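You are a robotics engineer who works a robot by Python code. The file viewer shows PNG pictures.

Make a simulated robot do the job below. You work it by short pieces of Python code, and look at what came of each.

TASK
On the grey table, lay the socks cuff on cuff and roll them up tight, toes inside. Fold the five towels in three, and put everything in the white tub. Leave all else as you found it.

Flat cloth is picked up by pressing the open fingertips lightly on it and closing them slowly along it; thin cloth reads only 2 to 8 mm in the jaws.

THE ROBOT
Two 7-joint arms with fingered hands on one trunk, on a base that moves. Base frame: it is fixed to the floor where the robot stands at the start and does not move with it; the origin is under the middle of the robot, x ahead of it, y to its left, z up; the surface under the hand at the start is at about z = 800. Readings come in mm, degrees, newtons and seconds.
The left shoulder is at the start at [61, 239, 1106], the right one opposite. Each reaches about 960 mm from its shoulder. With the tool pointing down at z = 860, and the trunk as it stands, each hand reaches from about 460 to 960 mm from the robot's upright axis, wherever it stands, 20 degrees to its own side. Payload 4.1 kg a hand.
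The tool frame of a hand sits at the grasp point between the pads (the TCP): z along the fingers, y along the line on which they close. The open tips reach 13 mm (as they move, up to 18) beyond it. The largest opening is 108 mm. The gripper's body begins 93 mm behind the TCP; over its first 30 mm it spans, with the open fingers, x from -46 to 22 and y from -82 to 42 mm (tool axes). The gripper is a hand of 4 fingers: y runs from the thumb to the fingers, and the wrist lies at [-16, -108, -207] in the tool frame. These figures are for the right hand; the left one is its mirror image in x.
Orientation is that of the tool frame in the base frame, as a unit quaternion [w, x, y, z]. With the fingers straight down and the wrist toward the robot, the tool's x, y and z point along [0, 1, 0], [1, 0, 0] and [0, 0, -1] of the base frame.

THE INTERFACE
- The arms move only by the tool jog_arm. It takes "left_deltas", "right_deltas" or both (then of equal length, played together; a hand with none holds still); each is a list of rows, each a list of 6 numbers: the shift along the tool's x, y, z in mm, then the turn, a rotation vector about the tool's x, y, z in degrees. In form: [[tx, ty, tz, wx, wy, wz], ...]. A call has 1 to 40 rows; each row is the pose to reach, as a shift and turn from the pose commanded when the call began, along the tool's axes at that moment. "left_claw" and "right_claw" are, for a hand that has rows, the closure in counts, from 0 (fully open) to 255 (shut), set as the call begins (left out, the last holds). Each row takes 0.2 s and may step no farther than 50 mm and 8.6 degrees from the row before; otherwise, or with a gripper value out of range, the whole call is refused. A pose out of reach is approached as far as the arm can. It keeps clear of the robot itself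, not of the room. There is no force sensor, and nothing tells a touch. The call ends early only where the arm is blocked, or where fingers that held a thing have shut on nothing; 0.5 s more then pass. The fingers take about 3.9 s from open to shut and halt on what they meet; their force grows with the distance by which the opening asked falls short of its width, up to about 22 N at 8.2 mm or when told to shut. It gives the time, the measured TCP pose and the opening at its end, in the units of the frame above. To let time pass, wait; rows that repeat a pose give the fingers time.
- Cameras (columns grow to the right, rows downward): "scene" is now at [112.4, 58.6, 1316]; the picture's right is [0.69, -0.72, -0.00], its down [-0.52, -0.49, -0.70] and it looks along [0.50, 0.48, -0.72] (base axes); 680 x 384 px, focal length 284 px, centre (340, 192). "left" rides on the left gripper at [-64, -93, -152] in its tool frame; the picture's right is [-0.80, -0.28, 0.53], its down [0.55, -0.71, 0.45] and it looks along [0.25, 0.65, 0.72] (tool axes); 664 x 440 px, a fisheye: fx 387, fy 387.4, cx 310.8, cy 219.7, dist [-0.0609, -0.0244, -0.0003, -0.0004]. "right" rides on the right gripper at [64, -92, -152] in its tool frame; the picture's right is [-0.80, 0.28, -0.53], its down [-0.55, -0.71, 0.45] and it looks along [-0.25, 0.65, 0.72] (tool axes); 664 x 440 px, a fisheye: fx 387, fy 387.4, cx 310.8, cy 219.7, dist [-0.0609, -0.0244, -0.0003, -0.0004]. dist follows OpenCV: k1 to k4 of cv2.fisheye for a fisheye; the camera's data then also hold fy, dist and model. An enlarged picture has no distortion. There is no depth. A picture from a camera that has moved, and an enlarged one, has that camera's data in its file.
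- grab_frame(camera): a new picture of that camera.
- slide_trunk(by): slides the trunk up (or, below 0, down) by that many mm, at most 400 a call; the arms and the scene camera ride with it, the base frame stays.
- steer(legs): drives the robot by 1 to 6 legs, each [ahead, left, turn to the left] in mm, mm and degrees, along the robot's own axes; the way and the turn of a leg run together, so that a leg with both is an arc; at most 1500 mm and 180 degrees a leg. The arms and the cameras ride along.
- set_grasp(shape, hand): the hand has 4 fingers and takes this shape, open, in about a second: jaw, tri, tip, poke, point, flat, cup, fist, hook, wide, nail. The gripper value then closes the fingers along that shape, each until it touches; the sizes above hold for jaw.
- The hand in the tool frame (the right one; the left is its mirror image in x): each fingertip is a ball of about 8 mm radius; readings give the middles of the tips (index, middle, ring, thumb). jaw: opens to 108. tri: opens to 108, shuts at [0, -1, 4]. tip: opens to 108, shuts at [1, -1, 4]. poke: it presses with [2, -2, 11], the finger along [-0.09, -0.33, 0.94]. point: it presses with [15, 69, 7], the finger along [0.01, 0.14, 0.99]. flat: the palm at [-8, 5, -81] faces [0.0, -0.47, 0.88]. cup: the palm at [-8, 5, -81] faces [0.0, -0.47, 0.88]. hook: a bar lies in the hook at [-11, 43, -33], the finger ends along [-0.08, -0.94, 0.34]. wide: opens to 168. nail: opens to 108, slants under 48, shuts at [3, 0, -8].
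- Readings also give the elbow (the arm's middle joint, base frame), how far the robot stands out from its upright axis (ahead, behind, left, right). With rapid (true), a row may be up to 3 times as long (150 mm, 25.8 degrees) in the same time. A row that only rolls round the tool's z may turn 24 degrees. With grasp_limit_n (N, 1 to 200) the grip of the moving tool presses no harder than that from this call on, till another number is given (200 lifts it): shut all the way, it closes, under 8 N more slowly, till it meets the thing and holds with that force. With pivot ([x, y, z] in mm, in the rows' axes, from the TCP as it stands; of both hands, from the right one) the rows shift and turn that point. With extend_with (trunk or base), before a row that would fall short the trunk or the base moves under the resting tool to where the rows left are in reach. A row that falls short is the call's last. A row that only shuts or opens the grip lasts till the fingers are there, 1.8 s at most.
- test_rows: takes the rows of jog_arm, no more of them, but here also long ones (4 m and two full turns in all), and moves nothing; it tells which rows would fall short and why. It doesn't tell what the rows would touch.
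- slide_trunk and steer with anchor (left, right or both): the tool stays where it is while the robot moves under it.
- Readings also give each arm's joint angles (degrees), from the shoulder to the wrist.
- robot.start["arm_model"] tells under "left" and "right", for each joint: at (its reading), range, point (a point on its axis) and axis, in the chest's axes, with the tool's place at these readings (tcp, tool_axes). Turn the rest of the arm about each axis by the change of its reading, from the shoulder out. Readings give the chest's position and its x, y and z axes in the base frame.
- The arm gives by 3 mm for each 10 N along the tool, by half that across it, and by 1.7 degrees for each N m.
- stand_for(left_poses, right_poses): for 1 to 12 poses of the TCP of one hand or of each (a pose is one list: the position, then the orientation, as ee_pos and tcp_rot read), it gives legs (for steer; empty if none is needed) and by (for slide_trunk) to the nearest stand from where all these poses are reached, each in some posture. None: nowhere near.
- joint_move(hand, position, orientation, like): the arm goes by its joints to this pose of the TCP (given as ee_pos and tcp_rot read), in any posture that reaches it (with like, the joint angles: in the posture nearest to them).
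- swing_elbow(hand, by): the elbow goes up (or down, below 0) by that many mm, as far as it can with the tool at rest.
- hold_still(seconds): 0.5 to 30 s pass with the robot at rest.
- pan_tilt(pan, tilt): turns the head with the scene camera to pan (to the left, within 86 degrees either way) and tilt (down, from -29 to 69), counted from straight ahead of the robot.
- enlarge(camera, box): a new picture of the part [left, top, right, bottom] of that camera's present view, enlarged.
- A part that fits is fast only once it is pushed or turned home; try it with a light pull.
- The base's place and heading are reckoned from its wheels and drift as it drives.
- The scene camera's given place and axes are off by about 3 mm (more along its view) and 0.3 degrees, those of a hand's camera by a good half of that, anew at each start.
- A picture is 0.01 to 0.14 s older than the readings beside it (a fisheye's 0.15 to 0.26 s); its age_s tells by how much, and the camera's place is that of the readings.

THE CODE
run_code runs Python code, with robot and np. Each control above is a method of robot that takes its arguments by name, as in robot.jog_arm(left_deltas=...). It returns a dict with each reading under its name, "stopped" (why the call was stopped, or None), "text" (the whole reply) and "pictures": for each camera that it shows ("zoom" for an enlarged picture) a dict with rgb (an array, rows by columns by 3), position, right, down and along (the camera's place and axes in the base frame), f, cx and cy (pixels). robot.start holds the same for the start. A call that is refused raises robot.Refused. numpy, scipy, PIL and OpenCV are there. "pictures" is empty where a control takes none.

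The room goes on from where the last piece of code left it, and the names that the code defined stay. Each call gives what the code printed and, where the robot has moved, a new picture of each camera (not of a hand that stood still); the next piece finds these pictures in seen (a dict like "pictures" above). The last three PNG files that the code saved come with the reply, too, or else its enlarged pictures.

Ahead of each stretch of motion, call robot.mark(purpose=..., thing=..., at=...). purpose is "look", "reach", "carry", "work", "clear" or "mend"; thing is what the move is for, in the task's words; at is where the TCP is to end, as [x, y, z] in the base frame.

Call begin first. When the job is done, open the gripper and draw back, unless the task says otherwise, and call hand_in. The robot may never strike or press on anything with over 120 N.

Request:
begin()

```text
The code runs in /workdir/runs/start0.
t: 0.0
left_ee_pos: [412.2, 534.2, 962.8]
left_tcp_rot: [-0.001, 0.707, 0.707, -0.001]
left_opening: 107.5
left_shape: jaw
left_fingertips: [[-9.1, 61.4, 4.5], [9.9, 62.0, 3.8], [27.8, 61.9, 0.5], [6.9, -60.9, 1.9]]
left_joint angles: [-23.6, 71.9, 43.3, 134.9, 75.6, -81.7, 26.4]
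left_elbow: [1.0, 607.0, 1015.0]
right_ee_pos: [560.9, 36.5, 947.8]
right_tcp_rot: [0.0, 0.706, 0.708, 0.0]
right_opening: 107.8
right_shape: jaw
right_fingertips: [[9.6, 61.2, 4.0], [-9.5, 62.0, 3.9], [-27.9, 61.4, 0.7], [-7.8, -61.0, 2.6]]
right_joint angles: [92.3, 35.6, -69.9, 105.4, -118.7, 91.0, -92.3]
right_elbow: [464.0, -314.0, 1178.0]
trunk travel left (down, up): [-611.0, 329.0]
robot x, y, heading: [1.9, -0.2, 0.3]
stands out: [640.0, 290.0, 680.0, 370.0]
chest position: [3.3, 2.2, 1103.8]
chest axes: [[1.0, 0.0, -0.003], [0.0, 1.0, -0.002], [0.003, 0.002, 1.0]]
head pan, tilt: [43.8, 45.5]
at 0 s; pictures: scene, right, left
```

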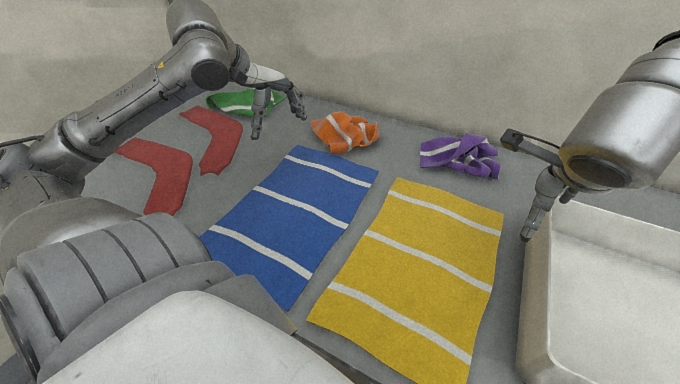

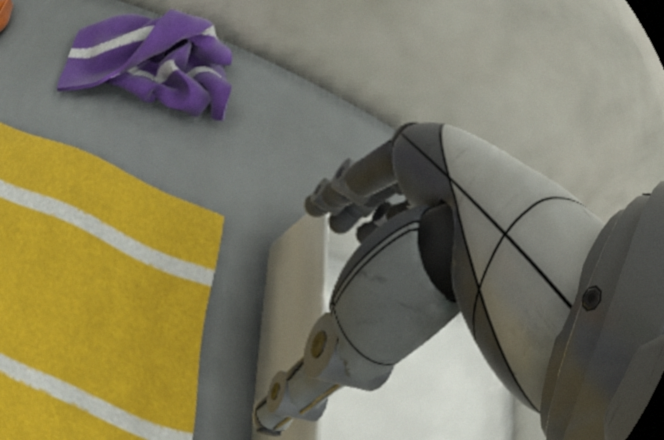

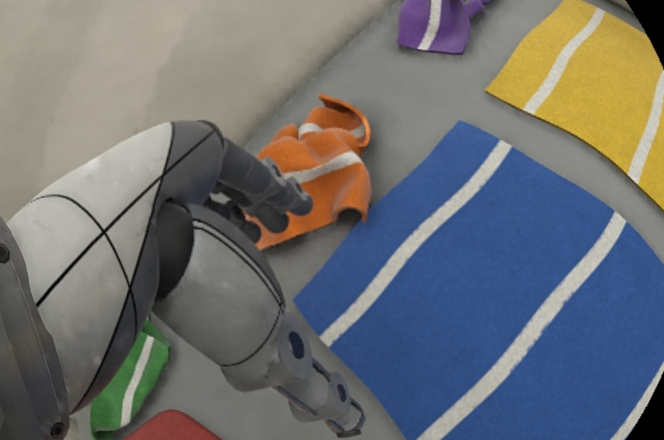

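```python
import numpy as np, json
s=robot.start
for k,v in s.items():
    if k=='pictures':
        for c,p in v.items():
            print(c,{kk:(vv if kk!='rgb' else vv.shape) for kk,vv in p.items()})
    else: print(k,v)
r=robot.enlarge(camera='scene',box=[90,70,290,230])
r=robot.enlarge(camera='scene',box=[290,90,520,220])
r=robot.enlarge(camera='scene',box=[170,130,530,384])
```

```text
stopped None
text t: 0.0
left_ee_pos: [412.2, 534.2, 962.8]
left_tcp_rot: [-0.001, 0.707, 0.707, -0.001]
left_opening: 107.5
left_shape: jaw
left_fingertips: [[-9.1, 61.4, 4.5], [9.9, 62.0, 3.8], [27.8, 61.9, 0.5], [6.9, -60.9, 1.9]]
left_joint angles: [-23.6, 71.9, 43.3, 134.9, 75.6, -81.7, 26.4]
left_elbow: [1.0, 607.0, 1015.0]
right_ee_pos: [560.9, 36.5, 947.8]
right_tcp_rot: [0.0, 0.706, 0.708, 0.0]
right_opening: 107.8
right_shape: jaw
right_fingertips: [[9.6, 61.2, 4.0], [-9.5, 62.0, 3.9], [-27.9, 61.4, 0.7], [-7.8, -61.0, 2.6]]
right_joint angles: [92.3, 35.6, -69.9, 105.4, -118.7, 91.0, -92.3]
right_elbow: [464.0, -314.0, 1178.0]
trunk travel left (down, up): [-611.0, 329.0]
robot x, y, heading: [1.9, -0.2, 0.3]
stands out: [640.0, 290.0, 680.0, 370.0]
chest position: [3.3, 2.2, 1103.8]
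chest axes: [[1.0, 0.0, -0.003], [0.0, 1.0, -0.002], [0.003, 0.002, 1.0]]
head pan, tilt: [43.8, 45.5]
t 0.0
left_ee_pos [412.2, 534.2, 962.8]
left_tcp_rot [-0.001, 0.707, 0.707, -0.001]
left_opening 107.5
left_shape jaw
left_fingertips [[-9.1, 61.4, 4.5], [9.9, 62.0, 3.8], [27.8, 61.9, 0.5], [6.9, -60.9, 1.9]]
left_joint angles [-23.6, 71.9, 43.3, 134.9, 75.6, -81.7, 26.4]
left_elbow [1.0, 607.0, 1015.0]
right_ee_pos [560.9, 36.5, 947.8]
right_tcp_rot [0.0, 0.706, 0.708, 0.0]
right_opening 107.8
right_shape jaw
right_fingertips [[9.6, 61.2, 4.0], [-9.5, 62.0, 3.9], [-27.9, 61.4, 0.7], [-7.8, -61.0, 2.6]]
right_joint angles [92.3, 35.6, -69.9, 105.4, -118.7, 91.0, -92.3]
right_elbow [464.0, -314.0, 1178.0]
trunk travel left (down, up) [-611.0, 329.0]
robot x, y, heading [1.9, -0.2, 0.3]
stands out [640.0, 290.0, 680.0, 370.0]
chest position [3.3, 2.2, 1103.8]
chest axes [[1.0, 0.0, -0.003], [0.0, 1.0, -0.002], [0.003, 0.002, 1.0]]
head pan, tilt [43.8, 45.5]
scene {'position': array([ 112.4,   58.6, 1316. ]), 'right': array([ 6.915e-01, -7.223e-01, -6.000e-04]), 'down': array([-0.5171, -0.4945, -0.6987]), 'along': array([ 0.5044,  0.4835, -0.7155]), 'f': 284.4, 'cx': 340.0, 'cy': 192.0, 'age_s': 0.131, 'rgb': (384, 680, 3)}
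right {'position': array([ 468.8,  100.4, 1098.8]), 'right': array([ 0.2838, -0.7979,  0.5319]), 'down': array([-0.7054, -0.5494, -0.4478]), 'along': array([ 0.6495, -0.2481, -0.7187]), 'f': 387.0, 'cx': 310.8, 'cy': 219.7, 'fy': 387.4, 'dist': array([-0.0609, -0.0244, -0.0003, -0.0004]), 'model': 'fisheye', 'age_s': 0.196, 'rgb': (440, 664, 3)}
left {'position': array([ 319.3,  469.8, 1114.3]), 'right': array([-0.2833, -0.7976, -0.5326]), 'down': array([-0.7059,  0.5493, -0.4472]), 'along': array([ 0.6491,  0.2492, -0.7186]), 'f': 387.0, 'cx': 310.8, 'cy': 219.7, 'fy': 387.4, 'dist': array([-0.0609, -0.0244, -0.0003, -0.0004]), 'model': 'fisheye', 'age_s': 0.239, 'rgb': (440, 664, 3)}
arm_model {'left': {'at': [-23.64, 71.89, 43.3, 134.95, 75.57, -81.68, 26.36], 'range': [[-66.0, 170.0], [-23.0, 147.0], [-147.0, 147.0], [2.0, 144.0], [-164.0, 164.0], [-115.0, 115.0], [-172.0, 172.0]], 'point': [[66.7, 163.4, 0.8], [58.0, 236.5, 2.7], [31.5, 344.1, -27.5], [-2.4, 605.0, -87.6], [96.1, 586.3, -41.7], [297.2, 545.8, 70.4], [330.5, 546.0, 26.6]], 'axis': [[0.0009, -0.9547, -0.2974], [0.9172, 0.1193, -0.3802], [0.2309, -0.9367, 0.2632], [0.3927, -0.1578, -0.906], [-0.7932, 0.4405, -0.4205], [-0.3529, -0.8952, -0.272], [-0.6058, -0.0029, 0.7956]], 'slides': [False, False, False, False, False, False, False], 'tcp': [406.4, 530.3, -136.1], 'tool_axes': [[-0.0004, 1.0, 0.0034], [1.0, 0.0004, 0.005], [0.005, 0.0034, -1.0]]}, 'right': {'at': [92.35, 35.62, -69.86, 105.44, -118.7, 91.0, -92.28], 'range': [[-66.0, 170.0], [-23.0, 147.0], [-147.0, 147.0], [2.0, 144.0], [-164.0, 164.0], [-115.0, 115.0], [-172.0, 172.0]], 'point': [[66.7, -167.9, 0.2], [88.4, -234.8, 21.7], [197.2, -268.2, 37.0], [460.1, -316.0, 75.1], [493.4, -211.3, 84.2], [446.0, 15.6, 54.1], [479.3, 15.8, 10.3]], 'axis':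 [[-0.0009, -0.9559, 0.2936], [0.0438, -0.2934, -0.955], [0.9475, -0.2908, 0.1328], [-0.1502, -0.0382, 0.9879], [0.0199, 0.9989, 0.0416], [-0.7949, 0.0411, -0.6054], [0.606, 0.0035, -0.7954]], 'slides': [False, False, False, False, False, False, False], 'tcp': [555.3, 32.7, -152.2], 'tool_axes': [[-0.0011, 1.0, 0.0036], [1.0, 0.0011, 0.0053], [0.0053, 0.0036, -1.0]]}}
at 0 s; pictures: 002_zoom.png, 003_zoom.png, 004_zoom.png
```

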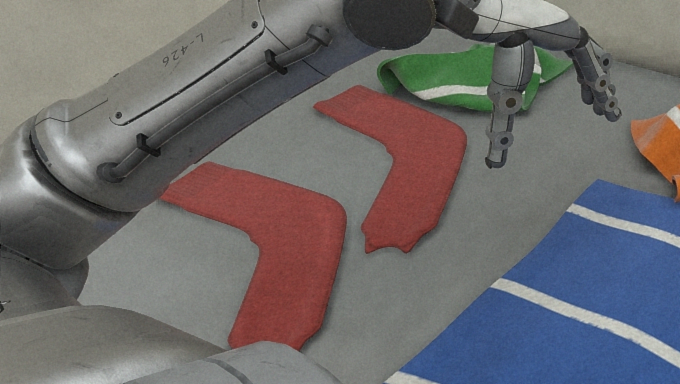

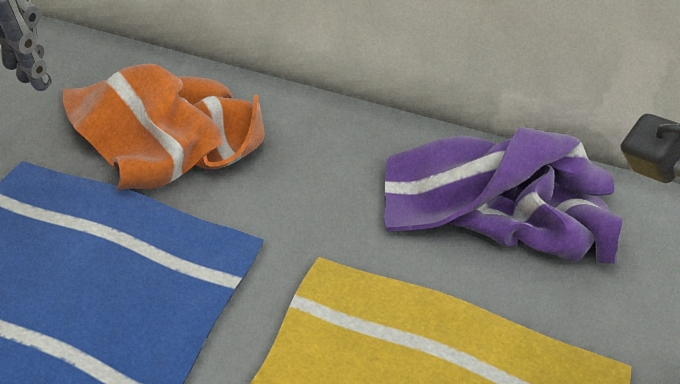

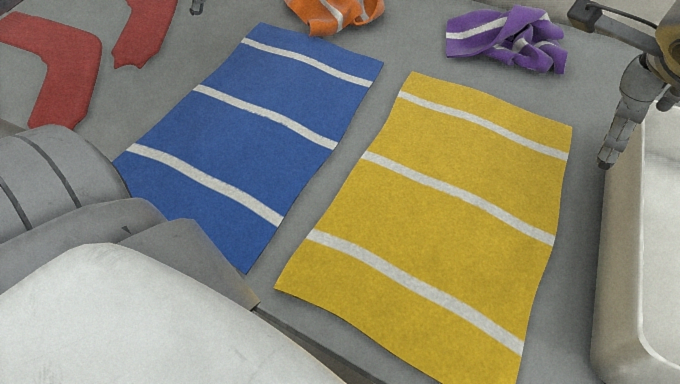

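```python
import cv2
from PIL import Image, ImageDraw
from scipy.spatial.transform import Rotation as Rot
def camR(p): return np.array([p['right'],p['down'],p['along']],float)
def proj(p,P):
    P=np.asarray(P,float); q=(P-np.asarray(p['position']))@camR(p).T
    if p.get('model')=='fisheye':
        r=np.hypot(q[...,0],q[...,1]); th=np.arctan2(r,q[...,2]); k=p['dist']
        td=th*(1+k[0]*th**2+k[1]*th**4+k[2]*th**6+k[3]*th**8)
        s=td/np.maximum(r,1e-9)
        uv=np.stack([p['cx']+p['f']*s*q[...,0],p['cy']+p['fy']*s*q[...,1]],-1)
        uv[th>1.25]=-1e4
        return uv
    z=np.where(q[...,2]>1,q[...,2],1e-6)
    return np.stack([p['cx']+p['f']*q[...,0]/z,p['cy']+p['f']*q[...,1]/z],-1)
def ray(p,uv):
    u,v=uv
    if p.get('model')=='fisheye':
        x=(u-p['cx'])/p['f']; y=(v-p['cy'])/p['fy']; td=np.hypot(x,y); th=td; k=p['dist']
        for _ in range(30): th=td/(1+k[0]*th**2+k[1]*th**4+k[2]*th**6+k[3]*th**8)
        d=np.array([np.sin(th)*x/max(td,1e-9),np.sin(th)*y/max(td,1e-9),np.cos(th)])
    else: d=np.array([(u-p['cx'])/p['f'],(v-p['cy'])/p['f'],1.])
    d=d@camR(p); return d/np.linalg.norm(d)
def back(p,uv,z=800):
    d=ray(p,uv); o=np.asarray(p['position']); return o+d*(z-o[2])/d[2]
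def tri(obs):
    A=np.zeros((3,3)); b=np.zeros(3)
    for p,uv in obs:
        d=ray(p,uv); M=np.eye(3)-np.outer(d,d); A+=M; b+=M@np.asarray(p['position'])
    X=np.linalg.solve(A,b)
    return X,[float(np.linalg.norm(np.cross(X-np.asarray(p['position']),ray(p,uv)))) for p,uv in obs]
def ortho(p,xr=(150,900),yr=(-400,1100),z=800,s=1.0,grid=50,name=None):
    xs=np.arange(xr[1],xr[0],-1/s); ys=np.arange(yr[1],yr[0],-1/s)
    X,Y=np.meshgrid(xs,ys,indexing='ij')
    uv=proj(p,np.stack([X,Y,np.full_like(X,z)],-1)).astype(np.float32)
    im=cv2.remap(np.ascontiguousarray(p['rgb']),uv[...,0],uv[...,1],cv2.INTER_CUBIC)
    if grid:
        im=gridon(im,xr,yr,s,grid)
    if name: Image.fromarray(im).save(name)
    return im
def gridon(im,xr,yr,s,grid):
    ov=im.copy()
    for x in range(int(np.ceil(xr[0]/grid))*grid,int(xr[1])+1,grid):
        v=int(round((xr[1]-x)*s)); cv2.line(ov,(0,v),(im.shape[1],v),(255,255,255),1)
    for y in range(int(np.ceil(yr[0]/grid))*grid,int(yr[1])+1,grid):
        u=int(round((yr[1]-y)*s)); cv2.line(ov,(u,0),(u,im.shape[0]),(255,255,255),1)
    im=cv2.addWeighted(im,0.75,ov,0.25,0)
    st=grid if grid*s>=40 else grid*2
    for x in range(int(np.ceil(xr[0]/st))*st,int(xr[1])+1,st):
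        v=int(round((xr[1]-x)*s)); cv2.putText(im,str(x),(1,v-2),cv2.FONT_HERSHEY_SIMPLEX,0.38,(0,255,255),1,cv2.LINE_AA)
    for y in range(int(np.ceil(yr[0]/st))*st,int(yr[1])+1,st):
        u=int(round((yr[1]-y)*s)); cv2.putText(im,str(y),(u+1,11),cv2.FONT_HERSHEY_SIMPLEX,0.38,(0,255,255),1,cv2.LINE_AA)
    return im
P0=robot.start['pictures']
ortho(P0['scene'],xr=(100,950),yr=(-400,1200),s=0.8,name='o1.png')
for nm,obs in {'yel far right':[(P0['scene'],(504,213)),(P0['right'],(224,215))],
 'yel far left':[(P0['scene'],(396.5,177)),(P0['left'],(485,90))],
 'blue far right':[(P0['scene'],(379,171)),(P0['left'],(460,121))],
 'purple':[(P0['scene'],(420.3,168)),(P0['right'],(57,90))],
 'purple2':[(P0['scene'],(498,179)),(P0['right'],(223,120))]}.items():
    print(nm,tri(obs))
```

```text
yel far right (array([662.71666498,  79.633498  , 826.93400975]), [1.7401401772255807, 1.740140177225611])
yel far left (array([607.4421515 , 330.27292127, 811.09616255]), [1.8758547794623857, 1.8758547794626321])
blue far right (array([594.70854941, 378.92085106, 808.848566  ]), [3.281548763878806, 3.2815487638787735])
purple (array([679.03008984, 302.40139783, 813.13331159]), [2.2686653349587487, 2.2686653349588846])
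purple2 (array([735.29945538, 130.88122881, 848.95330029]), [0.6961612895322106, 0.696161289532231])
at 0 s; pictures: o1.png
```

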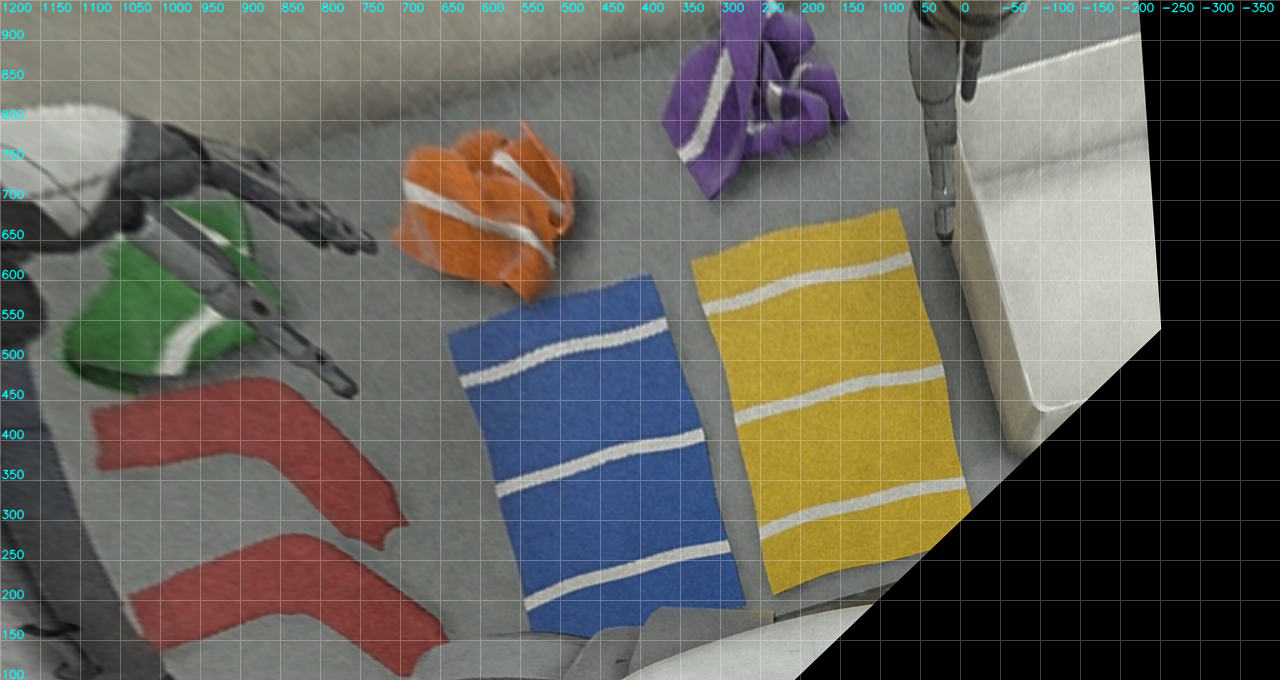

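```python
robot.mark(purpose='look',thing='white tub and grey table',at=[560.9,36.5,947.8])
r=robot.pan_tilt(pan=-20,tilt=48)
A1=robot.grab_frame(camera='scene')['pictures']['scene']
print({k:v for k,v in A1.items() if k!='rgb'})
ortho(A1,xr=(100,1100),yr=(-800,500),s=0.8,name='o1.png')
```

```text
{'position': array([ 128.1,  -24.2, 1312.6]), 'right': array([-0.3398, -0.9405,  0.0029]), 'down': array([-0.7003,  0.251 , -0.6683]), 'along': array([ 0.6278, -0.2291, -0.7439]), 'f': 284.4, 'cx': 340.0, 'cy': 192.0, 'age_s': 0.108}
at 2 s; pictures: scene, o1.png
```

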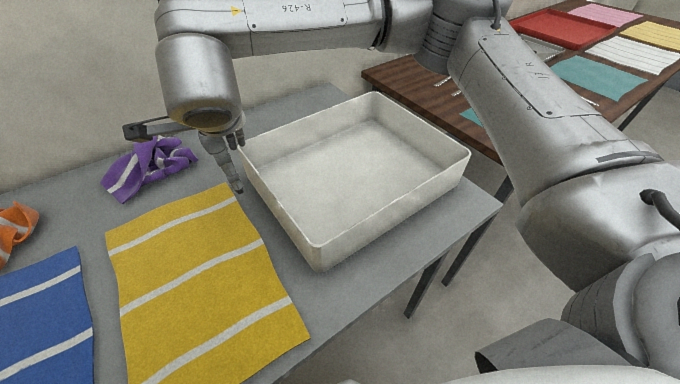

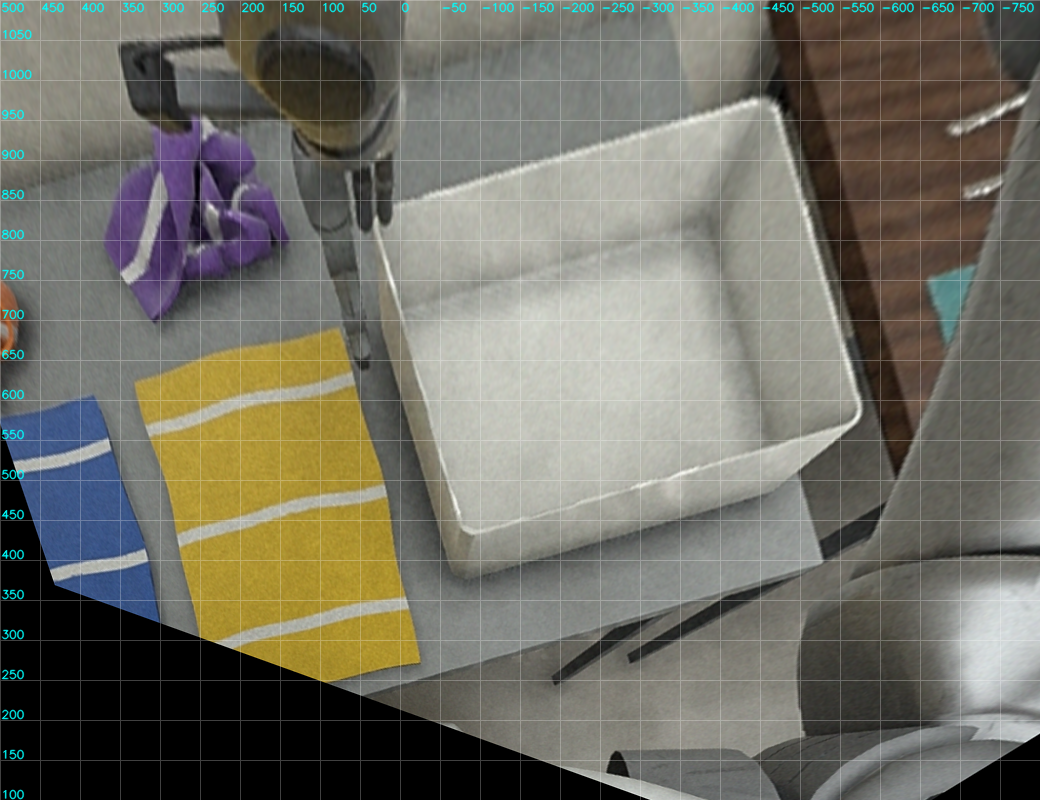

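```python
robot.mark(purpose='look',thing='socks and green towel',at=[412.2,534.2,962.8])
r=robot.pan_tilt(pan=66,tilt=38)
A2=robot.grab_frame(camera='scene')['pictures']['scene']
print({k:v for k,v in A2.items() if k!='rgb'})
ortho(A2,xr=(-200,900),yr=(200,1500),s=0.8,name='o1.png')
```

```text
{'position': array([  89.1,   81.5, 1326.9]), 'right': array([ 0.9131, -0.4076, -0.0019]), 'down': array([-0.2534, -0.564 , -0.786 ]), 'along': array([ 0.3193,  0.7182, -0.6183]), 'f': 284.4, 'cx': 340.0, 'cy': 192.0, 'age_s': 0.112}
at 4 s; pictures: scene, o1.png
```

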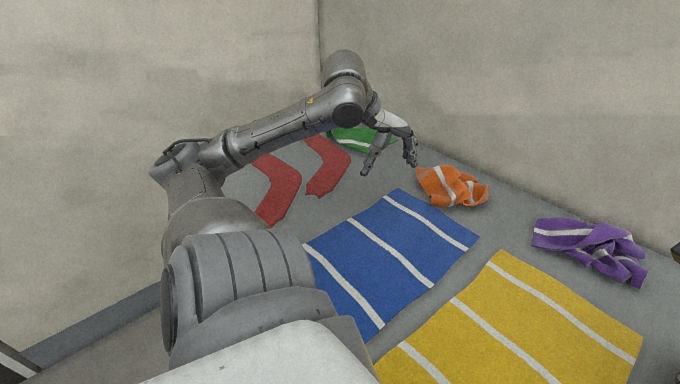

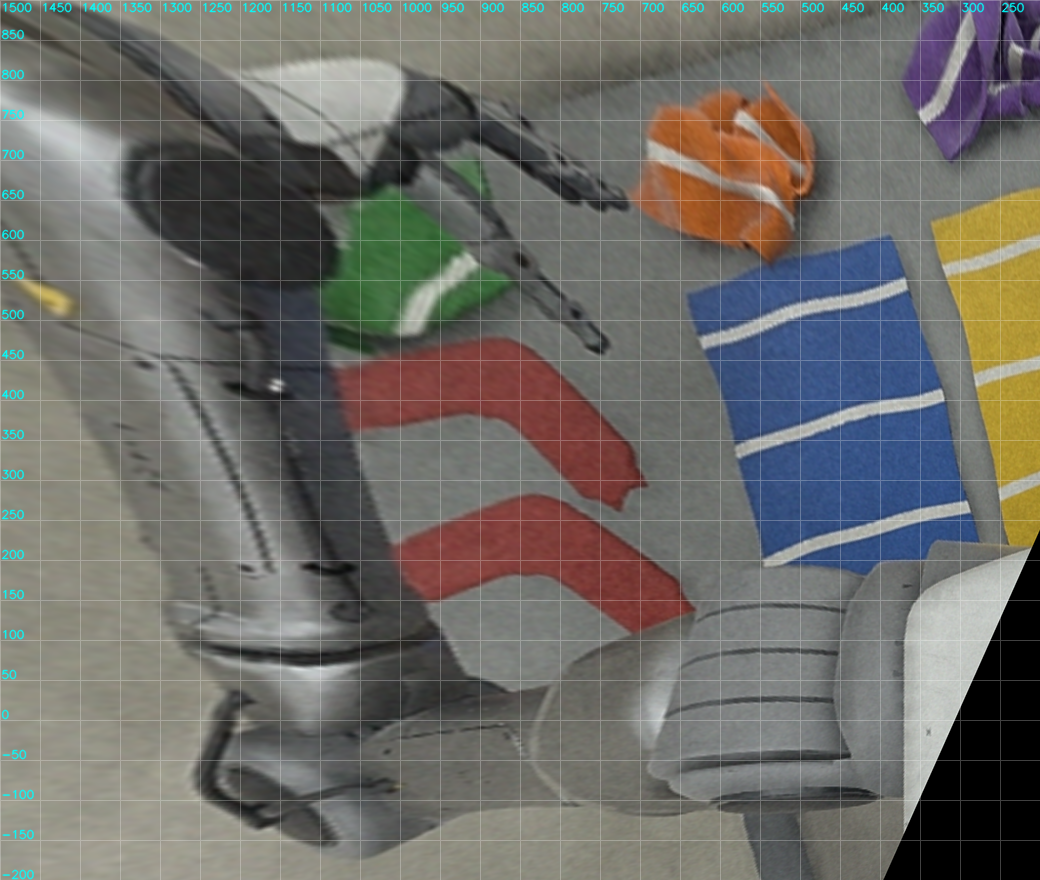

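```python
e=[back(A1,uv) for uv in [(272,383),(503,204)]]
print(e); d=e[0]-e[1]; TH=np.arctan2(-d[0],d[1]); print(np.degrees(TH))
z1=robot.enlarge(camera='scene',box=[0,230,272,384])['pictures']['zoom']
z2=robot.enlarge(camera='scene',box=[200,100,400,240])['pictures']['zoom']
print({k:v for k,v in z1.items() if k!='rgb'})
```

```text
[array([230.64097474,  46.38883378, 800.        ]), array([ 396.56343844, -528.22238838,  800.        ])]
16.106392861871385
{'position': array([  89.1,   81.5, 1326.9]), 'right': array([ 0.9131, -0.4076, -0.0019]), 'down': array([-0.2534, -0.564 , -0.786 ]), 'along': array([ 0.3193,  0.7182, -0.6183]), 'f': 709.2, 'cx': 847.8, 'cy': -94.8, 'age_s': 0.112}
at 4 s; pictures: 011_zoom.png, 012_zoom.png
```

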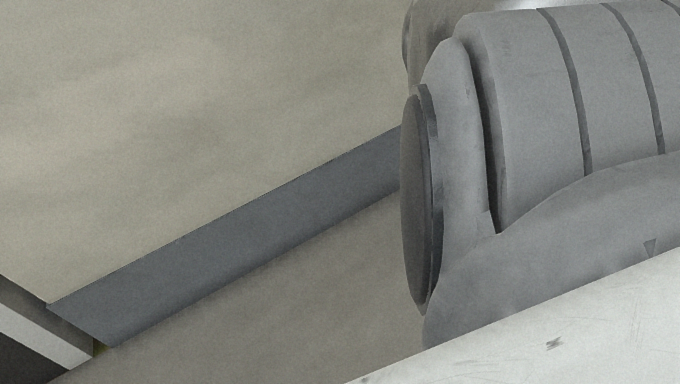

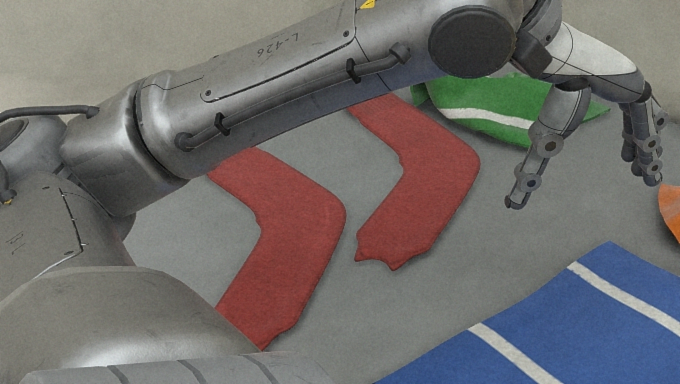

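```python
TH=np.radians(16.0)
def RT(): return Rot.from_euler('z',TH).as_matrix()
T0=np.zeros(3)
def T2B(p): return np.asarray(p,float)@RT().T+T0
def B2T(p): return (np.asarray(p,float)-T0)@RT()
np.set_printoptions(precision=1,suppress=True)
for uv in [(115,347),(400,188)]: print('skirt',B2T(back(z1,uv,0)))
print('dark thing',B2T(back(z1,(93,357),0)),B2T(back(z1,(50,383),0)))
print('table left edge',B2T(back(z2,(122,245),800)),B2T(back(z2,(133,215),800)),B2T(back(z2,(140,272),800)))
print('wall corner', B2T(back(A2,(321,80),800)),B2T(back(A2,(320,10),800)))
print('far edge',[B2T(back(A2,uv)) for uv in [(430,145),(520,185),(660,250)]])
for uv in [(316,247),(470,152),(374,91),(238,146)]:
    print('rim',[B2T(back(A1,uv,z)) for z in (880,900,920)])
print('bottom',B2T(back(A1,(321,272),800)),B2T(back(A1,(458,182),800)),B2T(back(A1,(372,120),804)))
def orthoT(p,ur=(200,1000),vr=(-650,1150),z=800,s=0.7,grid=50,name=None):
    xs=np.arange(ur[1],ur[0],-1/s); ys=np.arange(vr[1],vr[0],-1/s)
    X,Y=np.meshgrid(xs,ys,indexing='ij')
    uv=proj(p,T2B(np.stack([X,Y,np.full_like(X,z)],-1))).astype(np.float32)
    im=cv2.remap(np.ascontiguousarray(p['rgb']),uv[...,0],uv[...,1],cv2.INTER_CUBIC)
    if grid: im=gridon(im,ur,vr,s,grid)
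    if name: Image.fromarray(im).save(name)
    return im
orthoT(P0['scene'],name='o1.png',vr=(-400,1200),s=0.8);
```

```text
skirt [-533.2 1221.2    0. ]
skirt [ -88.  1223.6    0. ]
dark thing [-561.8 1225.5    0. ] [-615.7 1221.3    0. ]
table left edge [269.7 811.2 800. ] [301.9 858.9 800. ] [266. 753. 800.]
wall corner [1151.  1473.1  800. ] [3340.  4399.4  800. ]
far edge [array([984.2, 567.5, 800. ]), array([985.3, 235.3, 800. ]), array([975.1, -93.3, 800. ])]
rim [array([ 350.7, -177.9,  880. ]), array([ 339.9, -172.4,  900. ]), array([ 329.1, -166.9,  920. ])]
rim [array([ 354.9, -608.7,  880. ]), array([ 343.9, -583.3,  900. ]), array([ 332.9, -557.8,  920. ])]
rim [array([ 701.7, -609.3,  880. ]), array([ 674.6, -583.8,  900. ]), array([ 647.6, -558.3,  920. ])]
rim [array([ 692.6, -176. ,  880. ]), array([ 666. , -170.6,  900. ]), array([ 639.3, -165.1,  920. ])]
bottom [ 341.7 -177.9  800. ] [ 343.5 -589.4  800. ] [ 671.9 -584.9  804. ]
at 4 s; pictures: o1.png
```

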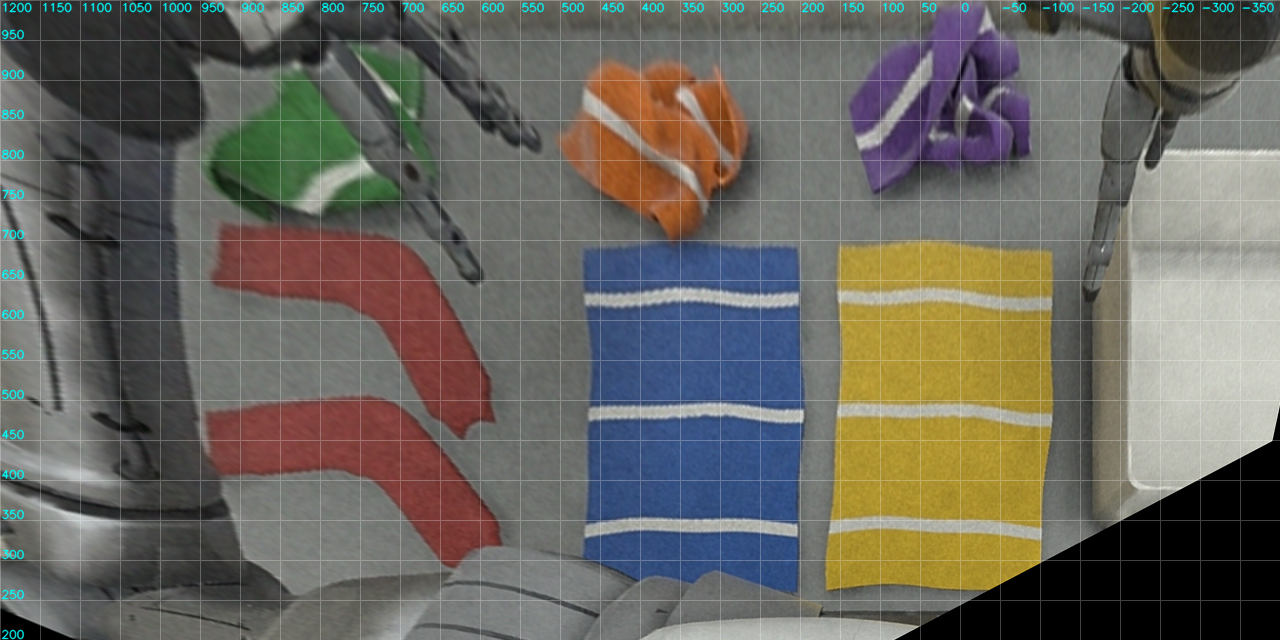

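```python
import time
t0=time.time()
robot.mark(purpose='look',thing='floor beside the grey table',at=[412.2,534.2,962.8])
r=robot.pan_tilt(pan=86,tilt=30)
A3=robot.grab_frame(camera='scene')['pictures']['scene']
print(time.time()-t0, r['t'])
z3=robot.enlarge(camera='scene',box=[0,130,300,384])['pictures']['zoom']
```

```text
2.526266098022461 5.0
at 5 s; pictures: scene, 015_zoom.png
```

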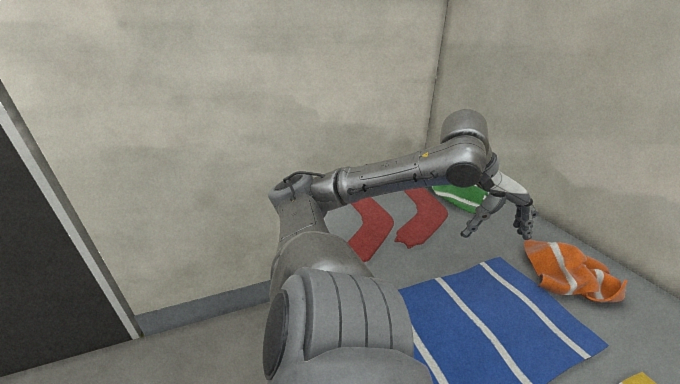

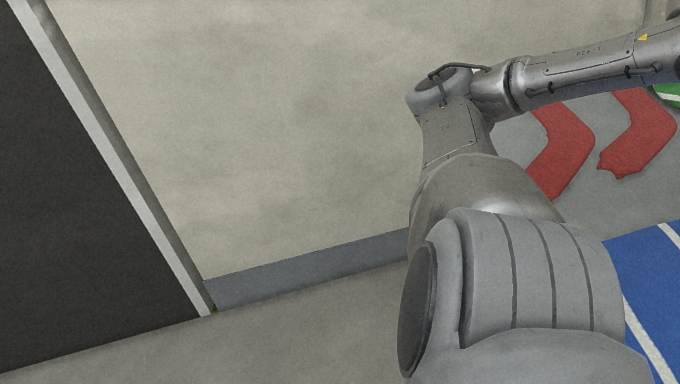

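```python
from scipy.optimize import least_squares
AM=robot.start['arm_model']
def fk(side,q,all_=False):
    m=AM[side]; R=np.eye(3); t=np.zeros(3); pts=[]; axs=[]
    for i in range(7):
        a=np.array(m['axis'][i]); a/=np.linalg.norm(a); p=np.array(m['point'][i])
        pts.append(R@p+t); axs.append(R@a)
        Ri=Rot.from_rotvec(a*np.radians(q[i]-m['at'][i])).as_matrix()
        t=t+R@(p-Ri@p); R=R@Ri
    P=R@np.array(m['tcp'])+t; Rt=R@np.array(m['tool_axes']).T
    return (P,Rt,np.array(pts),np.array(axs)) if all_ else (P,Rt)
def ik(side,P,R,q0,it=60,mid=0.02):
    rg=np.array(AM[side]['range']); lo=rg[:,0]+3; hi=rg[:,1]-3; q=np.clip(np.array(q0,float),lo,hi)
    for _ in range(it):
        p,Rt,pts,axs=fk(side,q,True)
        e=np.r_[(P-p)/300,Rot.from_matrix(R@Rt.T).as_rotvec()]
        if np.linalg.norm(e)<1e-4: break
        J=np.vstack([np.cross(axs,p-pts).T/300,axs.T])
        w=np.clip(np.minimum(q-lo,hi-q)/25,0.03,1)
        dq0=J.T@e; w=np.where(((q-lo<25)&(dq0>0))|((hi-q<25)&(dq0<0)),1,w)
        Jw=J*w; dq=w*(Jw.T@np.linalg.solve(Jw@Jw.T+1e-4*np.eye(6),e))
        dq=np.degrees(dq); dq*=min(1,15/np.abs(dq).max()); q=np.clip(q+dq,lo,hi)
    p,Rt,pts,axs=fk(side,q,True)
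    return q,np.linalg.norm(P-p),np.degrees(np.linalg.norm(Rot.from_matrix(R@Rt.T).as_rotvec())),pts
RD=np.array([[0,1,0],[1,0,0],[0,0,-1]],float).T
def ori(yaw=0,pitch=0,roll=0):
    # table frame; yaw: direction of tool y; pitch>0: fingers point forward (toward +y of tool), roll about that direction
    return Rot.from_euler('z',yaw,degrees=True).as_matrix()@Rot.from_euler('y',-pitch,degrees=True).as_matrix()@Rot.from_euler('x',roll,degrees=True).as_matrix()@RD
def margin(side,q):
    rg=np.array(AM[side]['range']); return np.minimum(q-rg[:,0],rg[:,1]-q).min()
def chain(side,stand,poses,q0,n=6,verbose=True):
    # stand=(u,v,heading,chest z); poses in table frame
    Rz=Rot.from_euler('z',stand[2],degrees=True).as_matrix(); c=np.array([stand[0],stand[1],stand[3]])
    q=np.array(q0,float); out=[]
    for P,R in poses:
        Pc=Rz.T@(np.array(P,float)-c); Rc=Rz.T@R
        p0,R0=fk(side,q); rv=Rot.from_matrix(Rc@R0.T).as_rotvec()
        for k in range(1,n+1):
            q,ep,er,pts=ik(side,p0+(Pc-p0)*k/n,Rot.from_rotvec(rv*k/n).as_matrix()@R0,q)
        el=Rz@pts[3]+c; out.append((q.copy(),ep,er,el))
        if verbose: print(side[0],np.array(P),'q',q.round(0),'err %.0f %.0f'%(ep,er),'marg %.0f'%margin(side,q),'elbow',el.round(0))
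    return out
ql=s['left_joint angles']; qr=s['right_joint angles']
for stand in [(-180,480,10,1250),(-120,480,10,1300)]:
    print(stand)
    chain('left',stand,[((680,900,812),ori(0)),((450,910,812),ori(0))],ql)
    chain('right',stand,[((500,630,812),ori(30)),((320,620,812),ori(40)),((320,620,830),ori(40,45)),((380,670,830),ori(40,-45)),((450,800,830),ori(90,45)),((450,900,830),ori(90,0)),((450,900,830),ori(90,-45))],qr)
```

```text
(-180, 480, 10, 1250)
l [680 900 812] q [ 65.  24. -79.  31.  85. -31.  10.] err 77 4 marg 29 elbow [ 200.  846. 1121.]
l [450 910 812] q [ 53.  60. -83.  92.  35. -35.  65.] err 0 0 marg 52 elbow [  52. 1043. 1157.]
r [500 630 812] q [  71.   24.  -82.   66. -130.   46. -128.] err 0 0 marg 34 elbow [ 314.  273. 1152.]
r [320 620 812] q [  67.   30.  -85.  101. -146.   60. -109.] err 0 0 marg 18 elbow [ 310.  232. 1140.]
r [320 620 830] q [ 102.  -20. -144.  107. -161.  101.   -2.] err 36 12 marg 3 elbow [ 193.  558. 1238.]
r [380 670 830] q [ 108.  -17. -144.   45. -161.  -58.    4.] err 175 26 marg 3 elbow [ 199.  555. 1280.]
r [450 800 830] q [  70.    3.  -95.   24. -157.  -47. -121.] err 0 0 marg 7 elbow [ 268.  402. 1107.]
r [450 900 830] q [  88.  -20. -144.    6. -161.  -42.  -56.] err 50 14 marg 3 elbow [ 197.  536. 1164.]
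r [450 900 830] q [  99.  -20. -144.    6. -161.  -67.  -26.] err 168 50 marg 3 elbow [ 196.  553. 1221.]
(-120, 480, 10, 1300)
l [680 900 812] q [ 65.  16. -76.  12.  96. -29.  -8.] err 17 1 marg 10 elbow [ 268.  795. 1156.]
l [450 910 812] q [  58.   16. -120.    5.  161.  -55.  -39.] err 130 34 marg 3 elbow [ 229.  811. 1095.]
r [500 630 812] q [  68.   23.  -86.   74. -141.   48. -114.] err 0 0 marg 23 elbow [ 366.  272. 1179.]
r [320 620 812] q [  63.   25.  -90.  105. -156.   65. -101.] err 0 0 marg 8 elbow [ 355.  249. 1151.]
r [320 620 830] q [  91.  -20. -144.  104. -161.  107.   -9.] err 14 14 marg 3 elbow [ 258.  541. 1231.]
r [380 670 830] q [  88.   -2. -130.   42.  -44.   58. -165.] err 0 0 marg 7 elbow [ 333.  454. 1246.]
r [450 800 830] q [  71.    0. -124.   29. -118.  -50. -138.] err 0 0 marg 23 elbow [ 320.  409. 1146.]
r [450 900 830] q [  91.  -20. -144.   23. -161.  -29.  -61.] err 45 8 marg 3 elbow [ 258.  542. 1233.]
r [450 900 830] q [  96.  -20. -144.    8. -161.  -63.  -23.] err 162 54 marg 3 elbow [ 257.  549. 1258.]
at 5 s; pictures: none, as the robot has not moved
```

```python
ST=dict(robot.start)
def upd(r):
    for k,v in r.items():
        if k not in('pictures','text'): ST[k]=v
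    if r.get('stopped'): print('STOPPED:',r['stopped'])
    return r
def q2R(q): return Rot.from_quat([q[1],q[2],q[3],q[0]]).as_matrix()
def R2q(R): q=Rot.from_matrix(R).as_quat(); return [float(q[3]),float(q[0]),float(q[1]),float(q[2])]
def meas(side): return np.array(ST[side+'_ee_pos'],float),q2R(ST[side+'_tcp_rot'])
CMD={}
def sync(sides=('left','right')):
    for sd in sides: CMD[sd]=meas(sd)
def standT():
    x,y,h=ST['robot x, y, heading']; p=B2T([x,y,0]); return np.array([p[0],p[1],h-np.degrees(TH)])
def legto(u,v,hd):
    x,y,h=ST['robot x, y, heading']; p=T2B([u,v,0]); d=p[:2]-[x,y]; a=np.radians(h)
    d=np.array([[np.cos(a),np.sin(a)],[-np.sin(a),np.cos(a)]])@d
    t=np.radians(hd+np.degrees(TH)-h)
    if abs(t)>1e-4:
        V=np.array([[np.sin(t),-(1-np.cos(t))],[1-np.cos(t),np.sin(t)]])/t; d=np.linalg.solve(V,d)
    return [float(d[0]),float(d[1]),float(np.degrees(t))]
def status():
    print('t',ST['t'],'stand',standT(),'chest z',ST['chest position'][2],'out',ST['stands out'])
    for sd in('left','right'):
        P,R=meas(sd); Rt=RT().T@R
        yaw=np.degrees(np.arctan2(-Rt[0,0],Rt[1,0]))
        pit=np.degrees(np.arctan2(Rt[2,1],-Rt[2,2]))
        print(sd,B2T(P),'yaw %.0f pitch %.0f'%(yaw,pit),'open',ST[sd+'_opening'],'cmd-err',(B2T(P)-B2T(CMD[sd][0])) if sd in CMD else '','q',np.round(ST[sd+'_joint angles']),'elb',B2T(ST[sd+'_elbow']).round())
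def snap(c='scene'): return robot.grab_frame(camera=c)['pictures'][c]
upd(r)
robot.mark(purpose='reach',thing='socks',at=[float(x) for x in T2B([450,620,1070])])
t0=time.time()
upd(robot.slide_trunk(by=120))
lg=legto(-90,480,10); print(lg)
upd(robot.steer(legs=[lg]))
upd(robot.pan_tilt(pan=18,tilt=48))
sync(); status(); print(time.time()-t0)
S=snap(); orthoT(S,name='o1.png',ur=(200,1000),vr=(150,1250),s=1.0);
```

```text
[-116.53409295055742, 479.56860526269554, 25.700000000000003]
t 12.3 stand [-92.9 476.1   9.4] chest z 1224.5 out [640.0, 290.0, 680.0, 370.0]
left [ 228.5 1071.4 1082.8] yaw 9 pitch -0 open 107.5 cmd-err [0. 0. 0.] q [-24.  72.  43. 135.  76. -82.  26.] elb [-190. 1075. 1135.]
right [ 457.1  605.2 1068. ] yaw 10 pitch -0 open 107.8 cmd-err [0. 0. 0.] q [  92.   36.  -70.  105. -119.   91.  -92.] elb [ 419.  244. 1298.]
7.559195280075073
at 12 s; pictures: scene, right, left, o1.png
```

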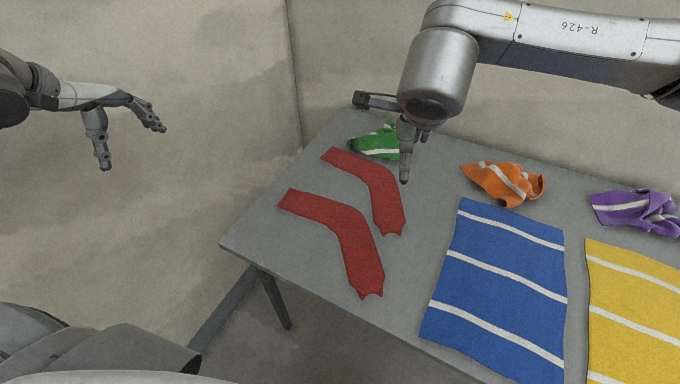

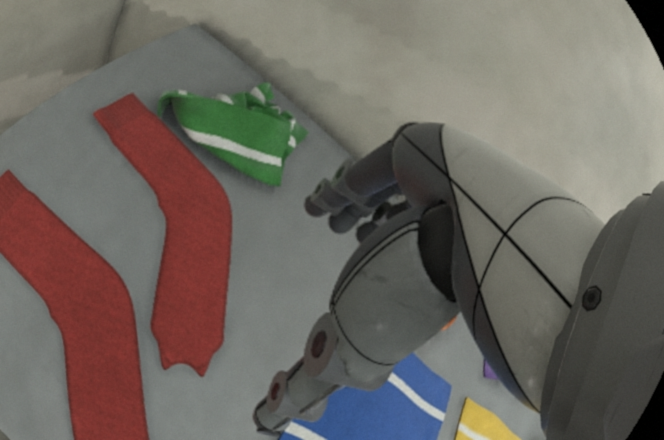

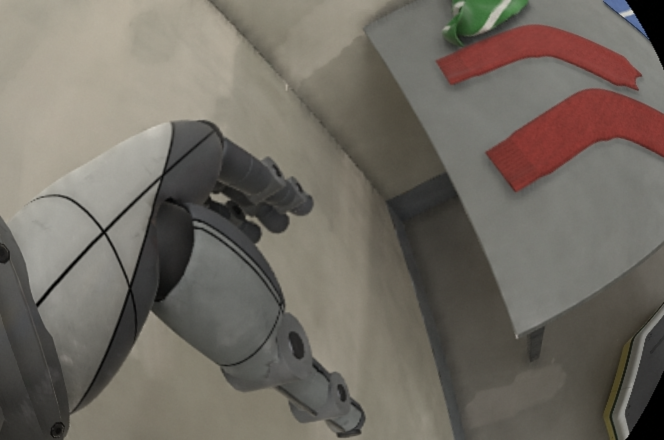

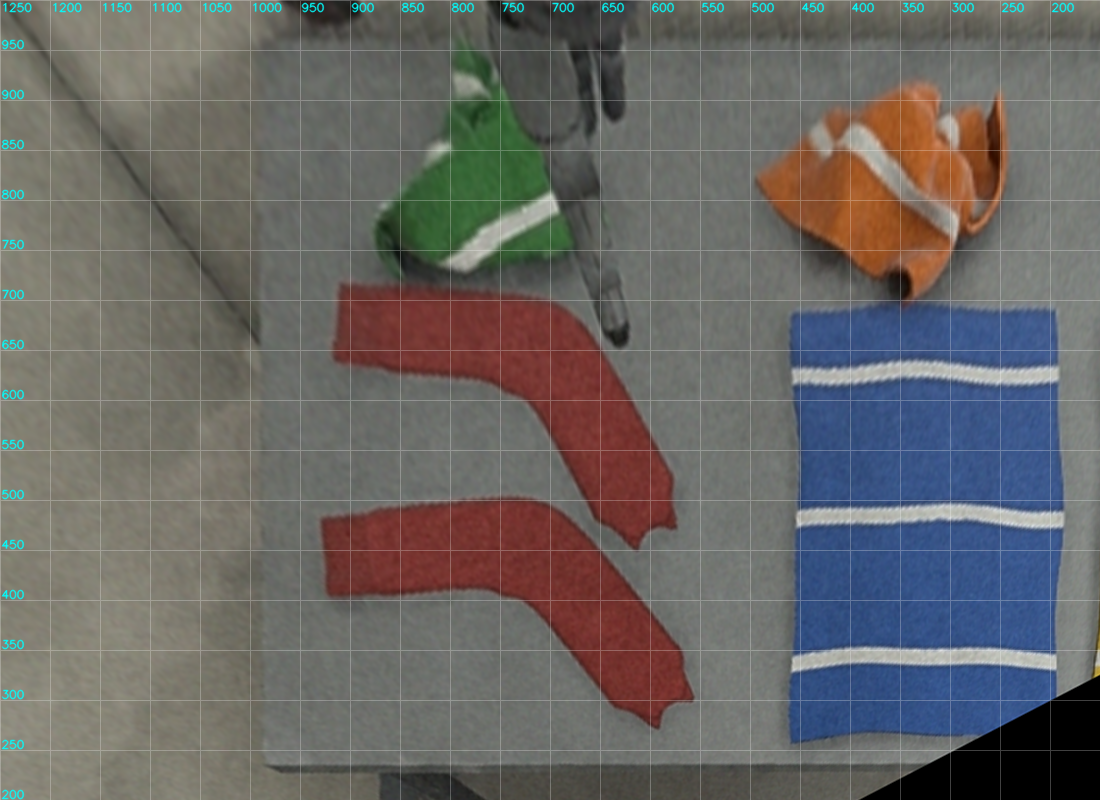

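```python
def zoom(c,box): return robot.enlarge(camera=c,box=[int(b) for b in box])['pictures']['zoom']
Zs=zoom('scene',[250,135,430,310]); Zl=zoom('left',[420,10,660,210]); Zr=zoom('right',[0,70,330,400])
print(Zs['rgb'].shape,Zl['rgb'].shape,Zr['rgb'].shape)
a=orthoT(Zs,ur=(230,780),vr=(520,1010),s=1.0,z=803);b=orthoT(Zl,ur=(230,780),vr=(520,1010),s=1.0,z=803);c=orthoT(Zr,ur=(230,780),vr=(520,1010),s=1.0,z=803)
Image.fromarray(np.hstack([a,b,c])).save('o1.png')
Image.fromarray(Zs['rgb']).save('zs.png'); Image.fromarray(Zr['rgb']).save('zr.png')
```

```text
(384, 680, 3) (664, 664, 3) (664, 664, 3)
at 12 s; pictures: o1.png, zs.png, zr.png
```

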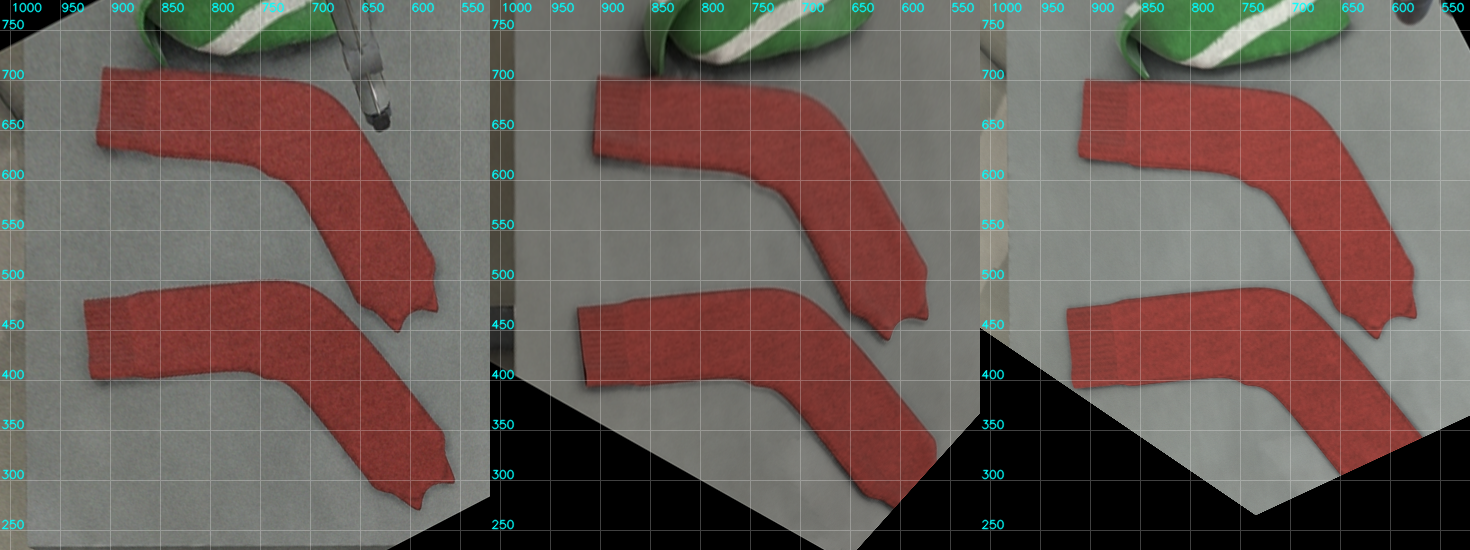

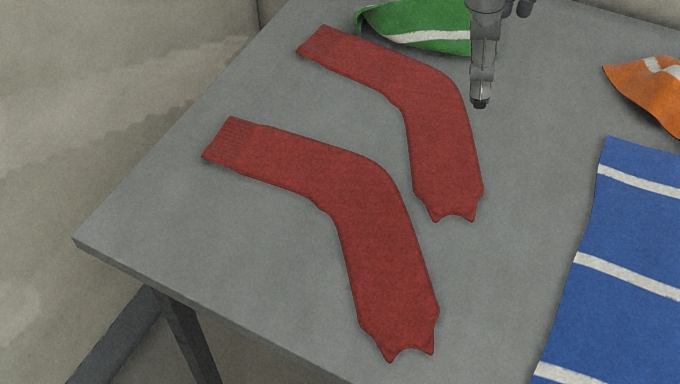

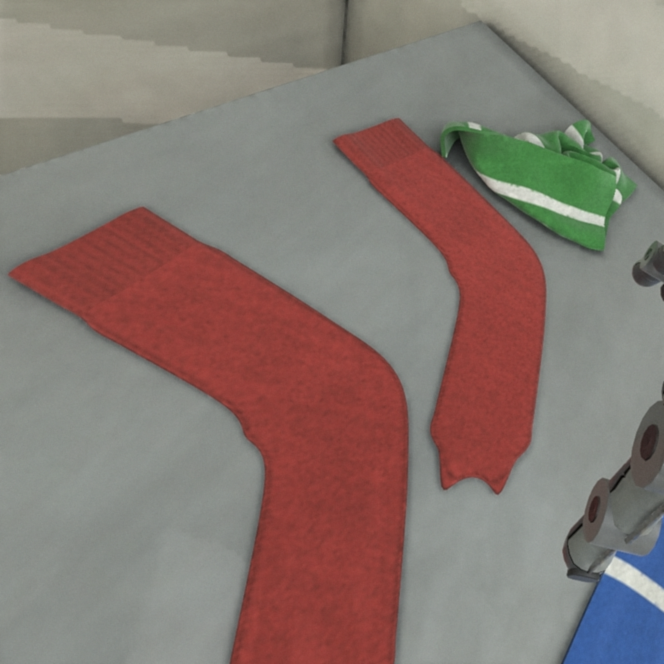

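```python
Z1=zoom('left',[470,130,560,200]); Z2=zoom('left',[345,0,485,100]); Z3=zoom('right',[80,10,240,150])
Z4=zoom('left',[470,290,570,370])
Image.fromarray(np.hstack([Z1['rgb'],Z4['rgb']])).save('z1.png');Image.fromarray(np.hstack([Z2['rgb'],Z3['rgb']])).save('z2.png')
Z5=zoom('scene',[205,95,395,260]); Image.fromarray(Z5['rgb']).save('z3.png')
```

```text
at 12 s; pictures: z1.png, z2.png, z3.png
```

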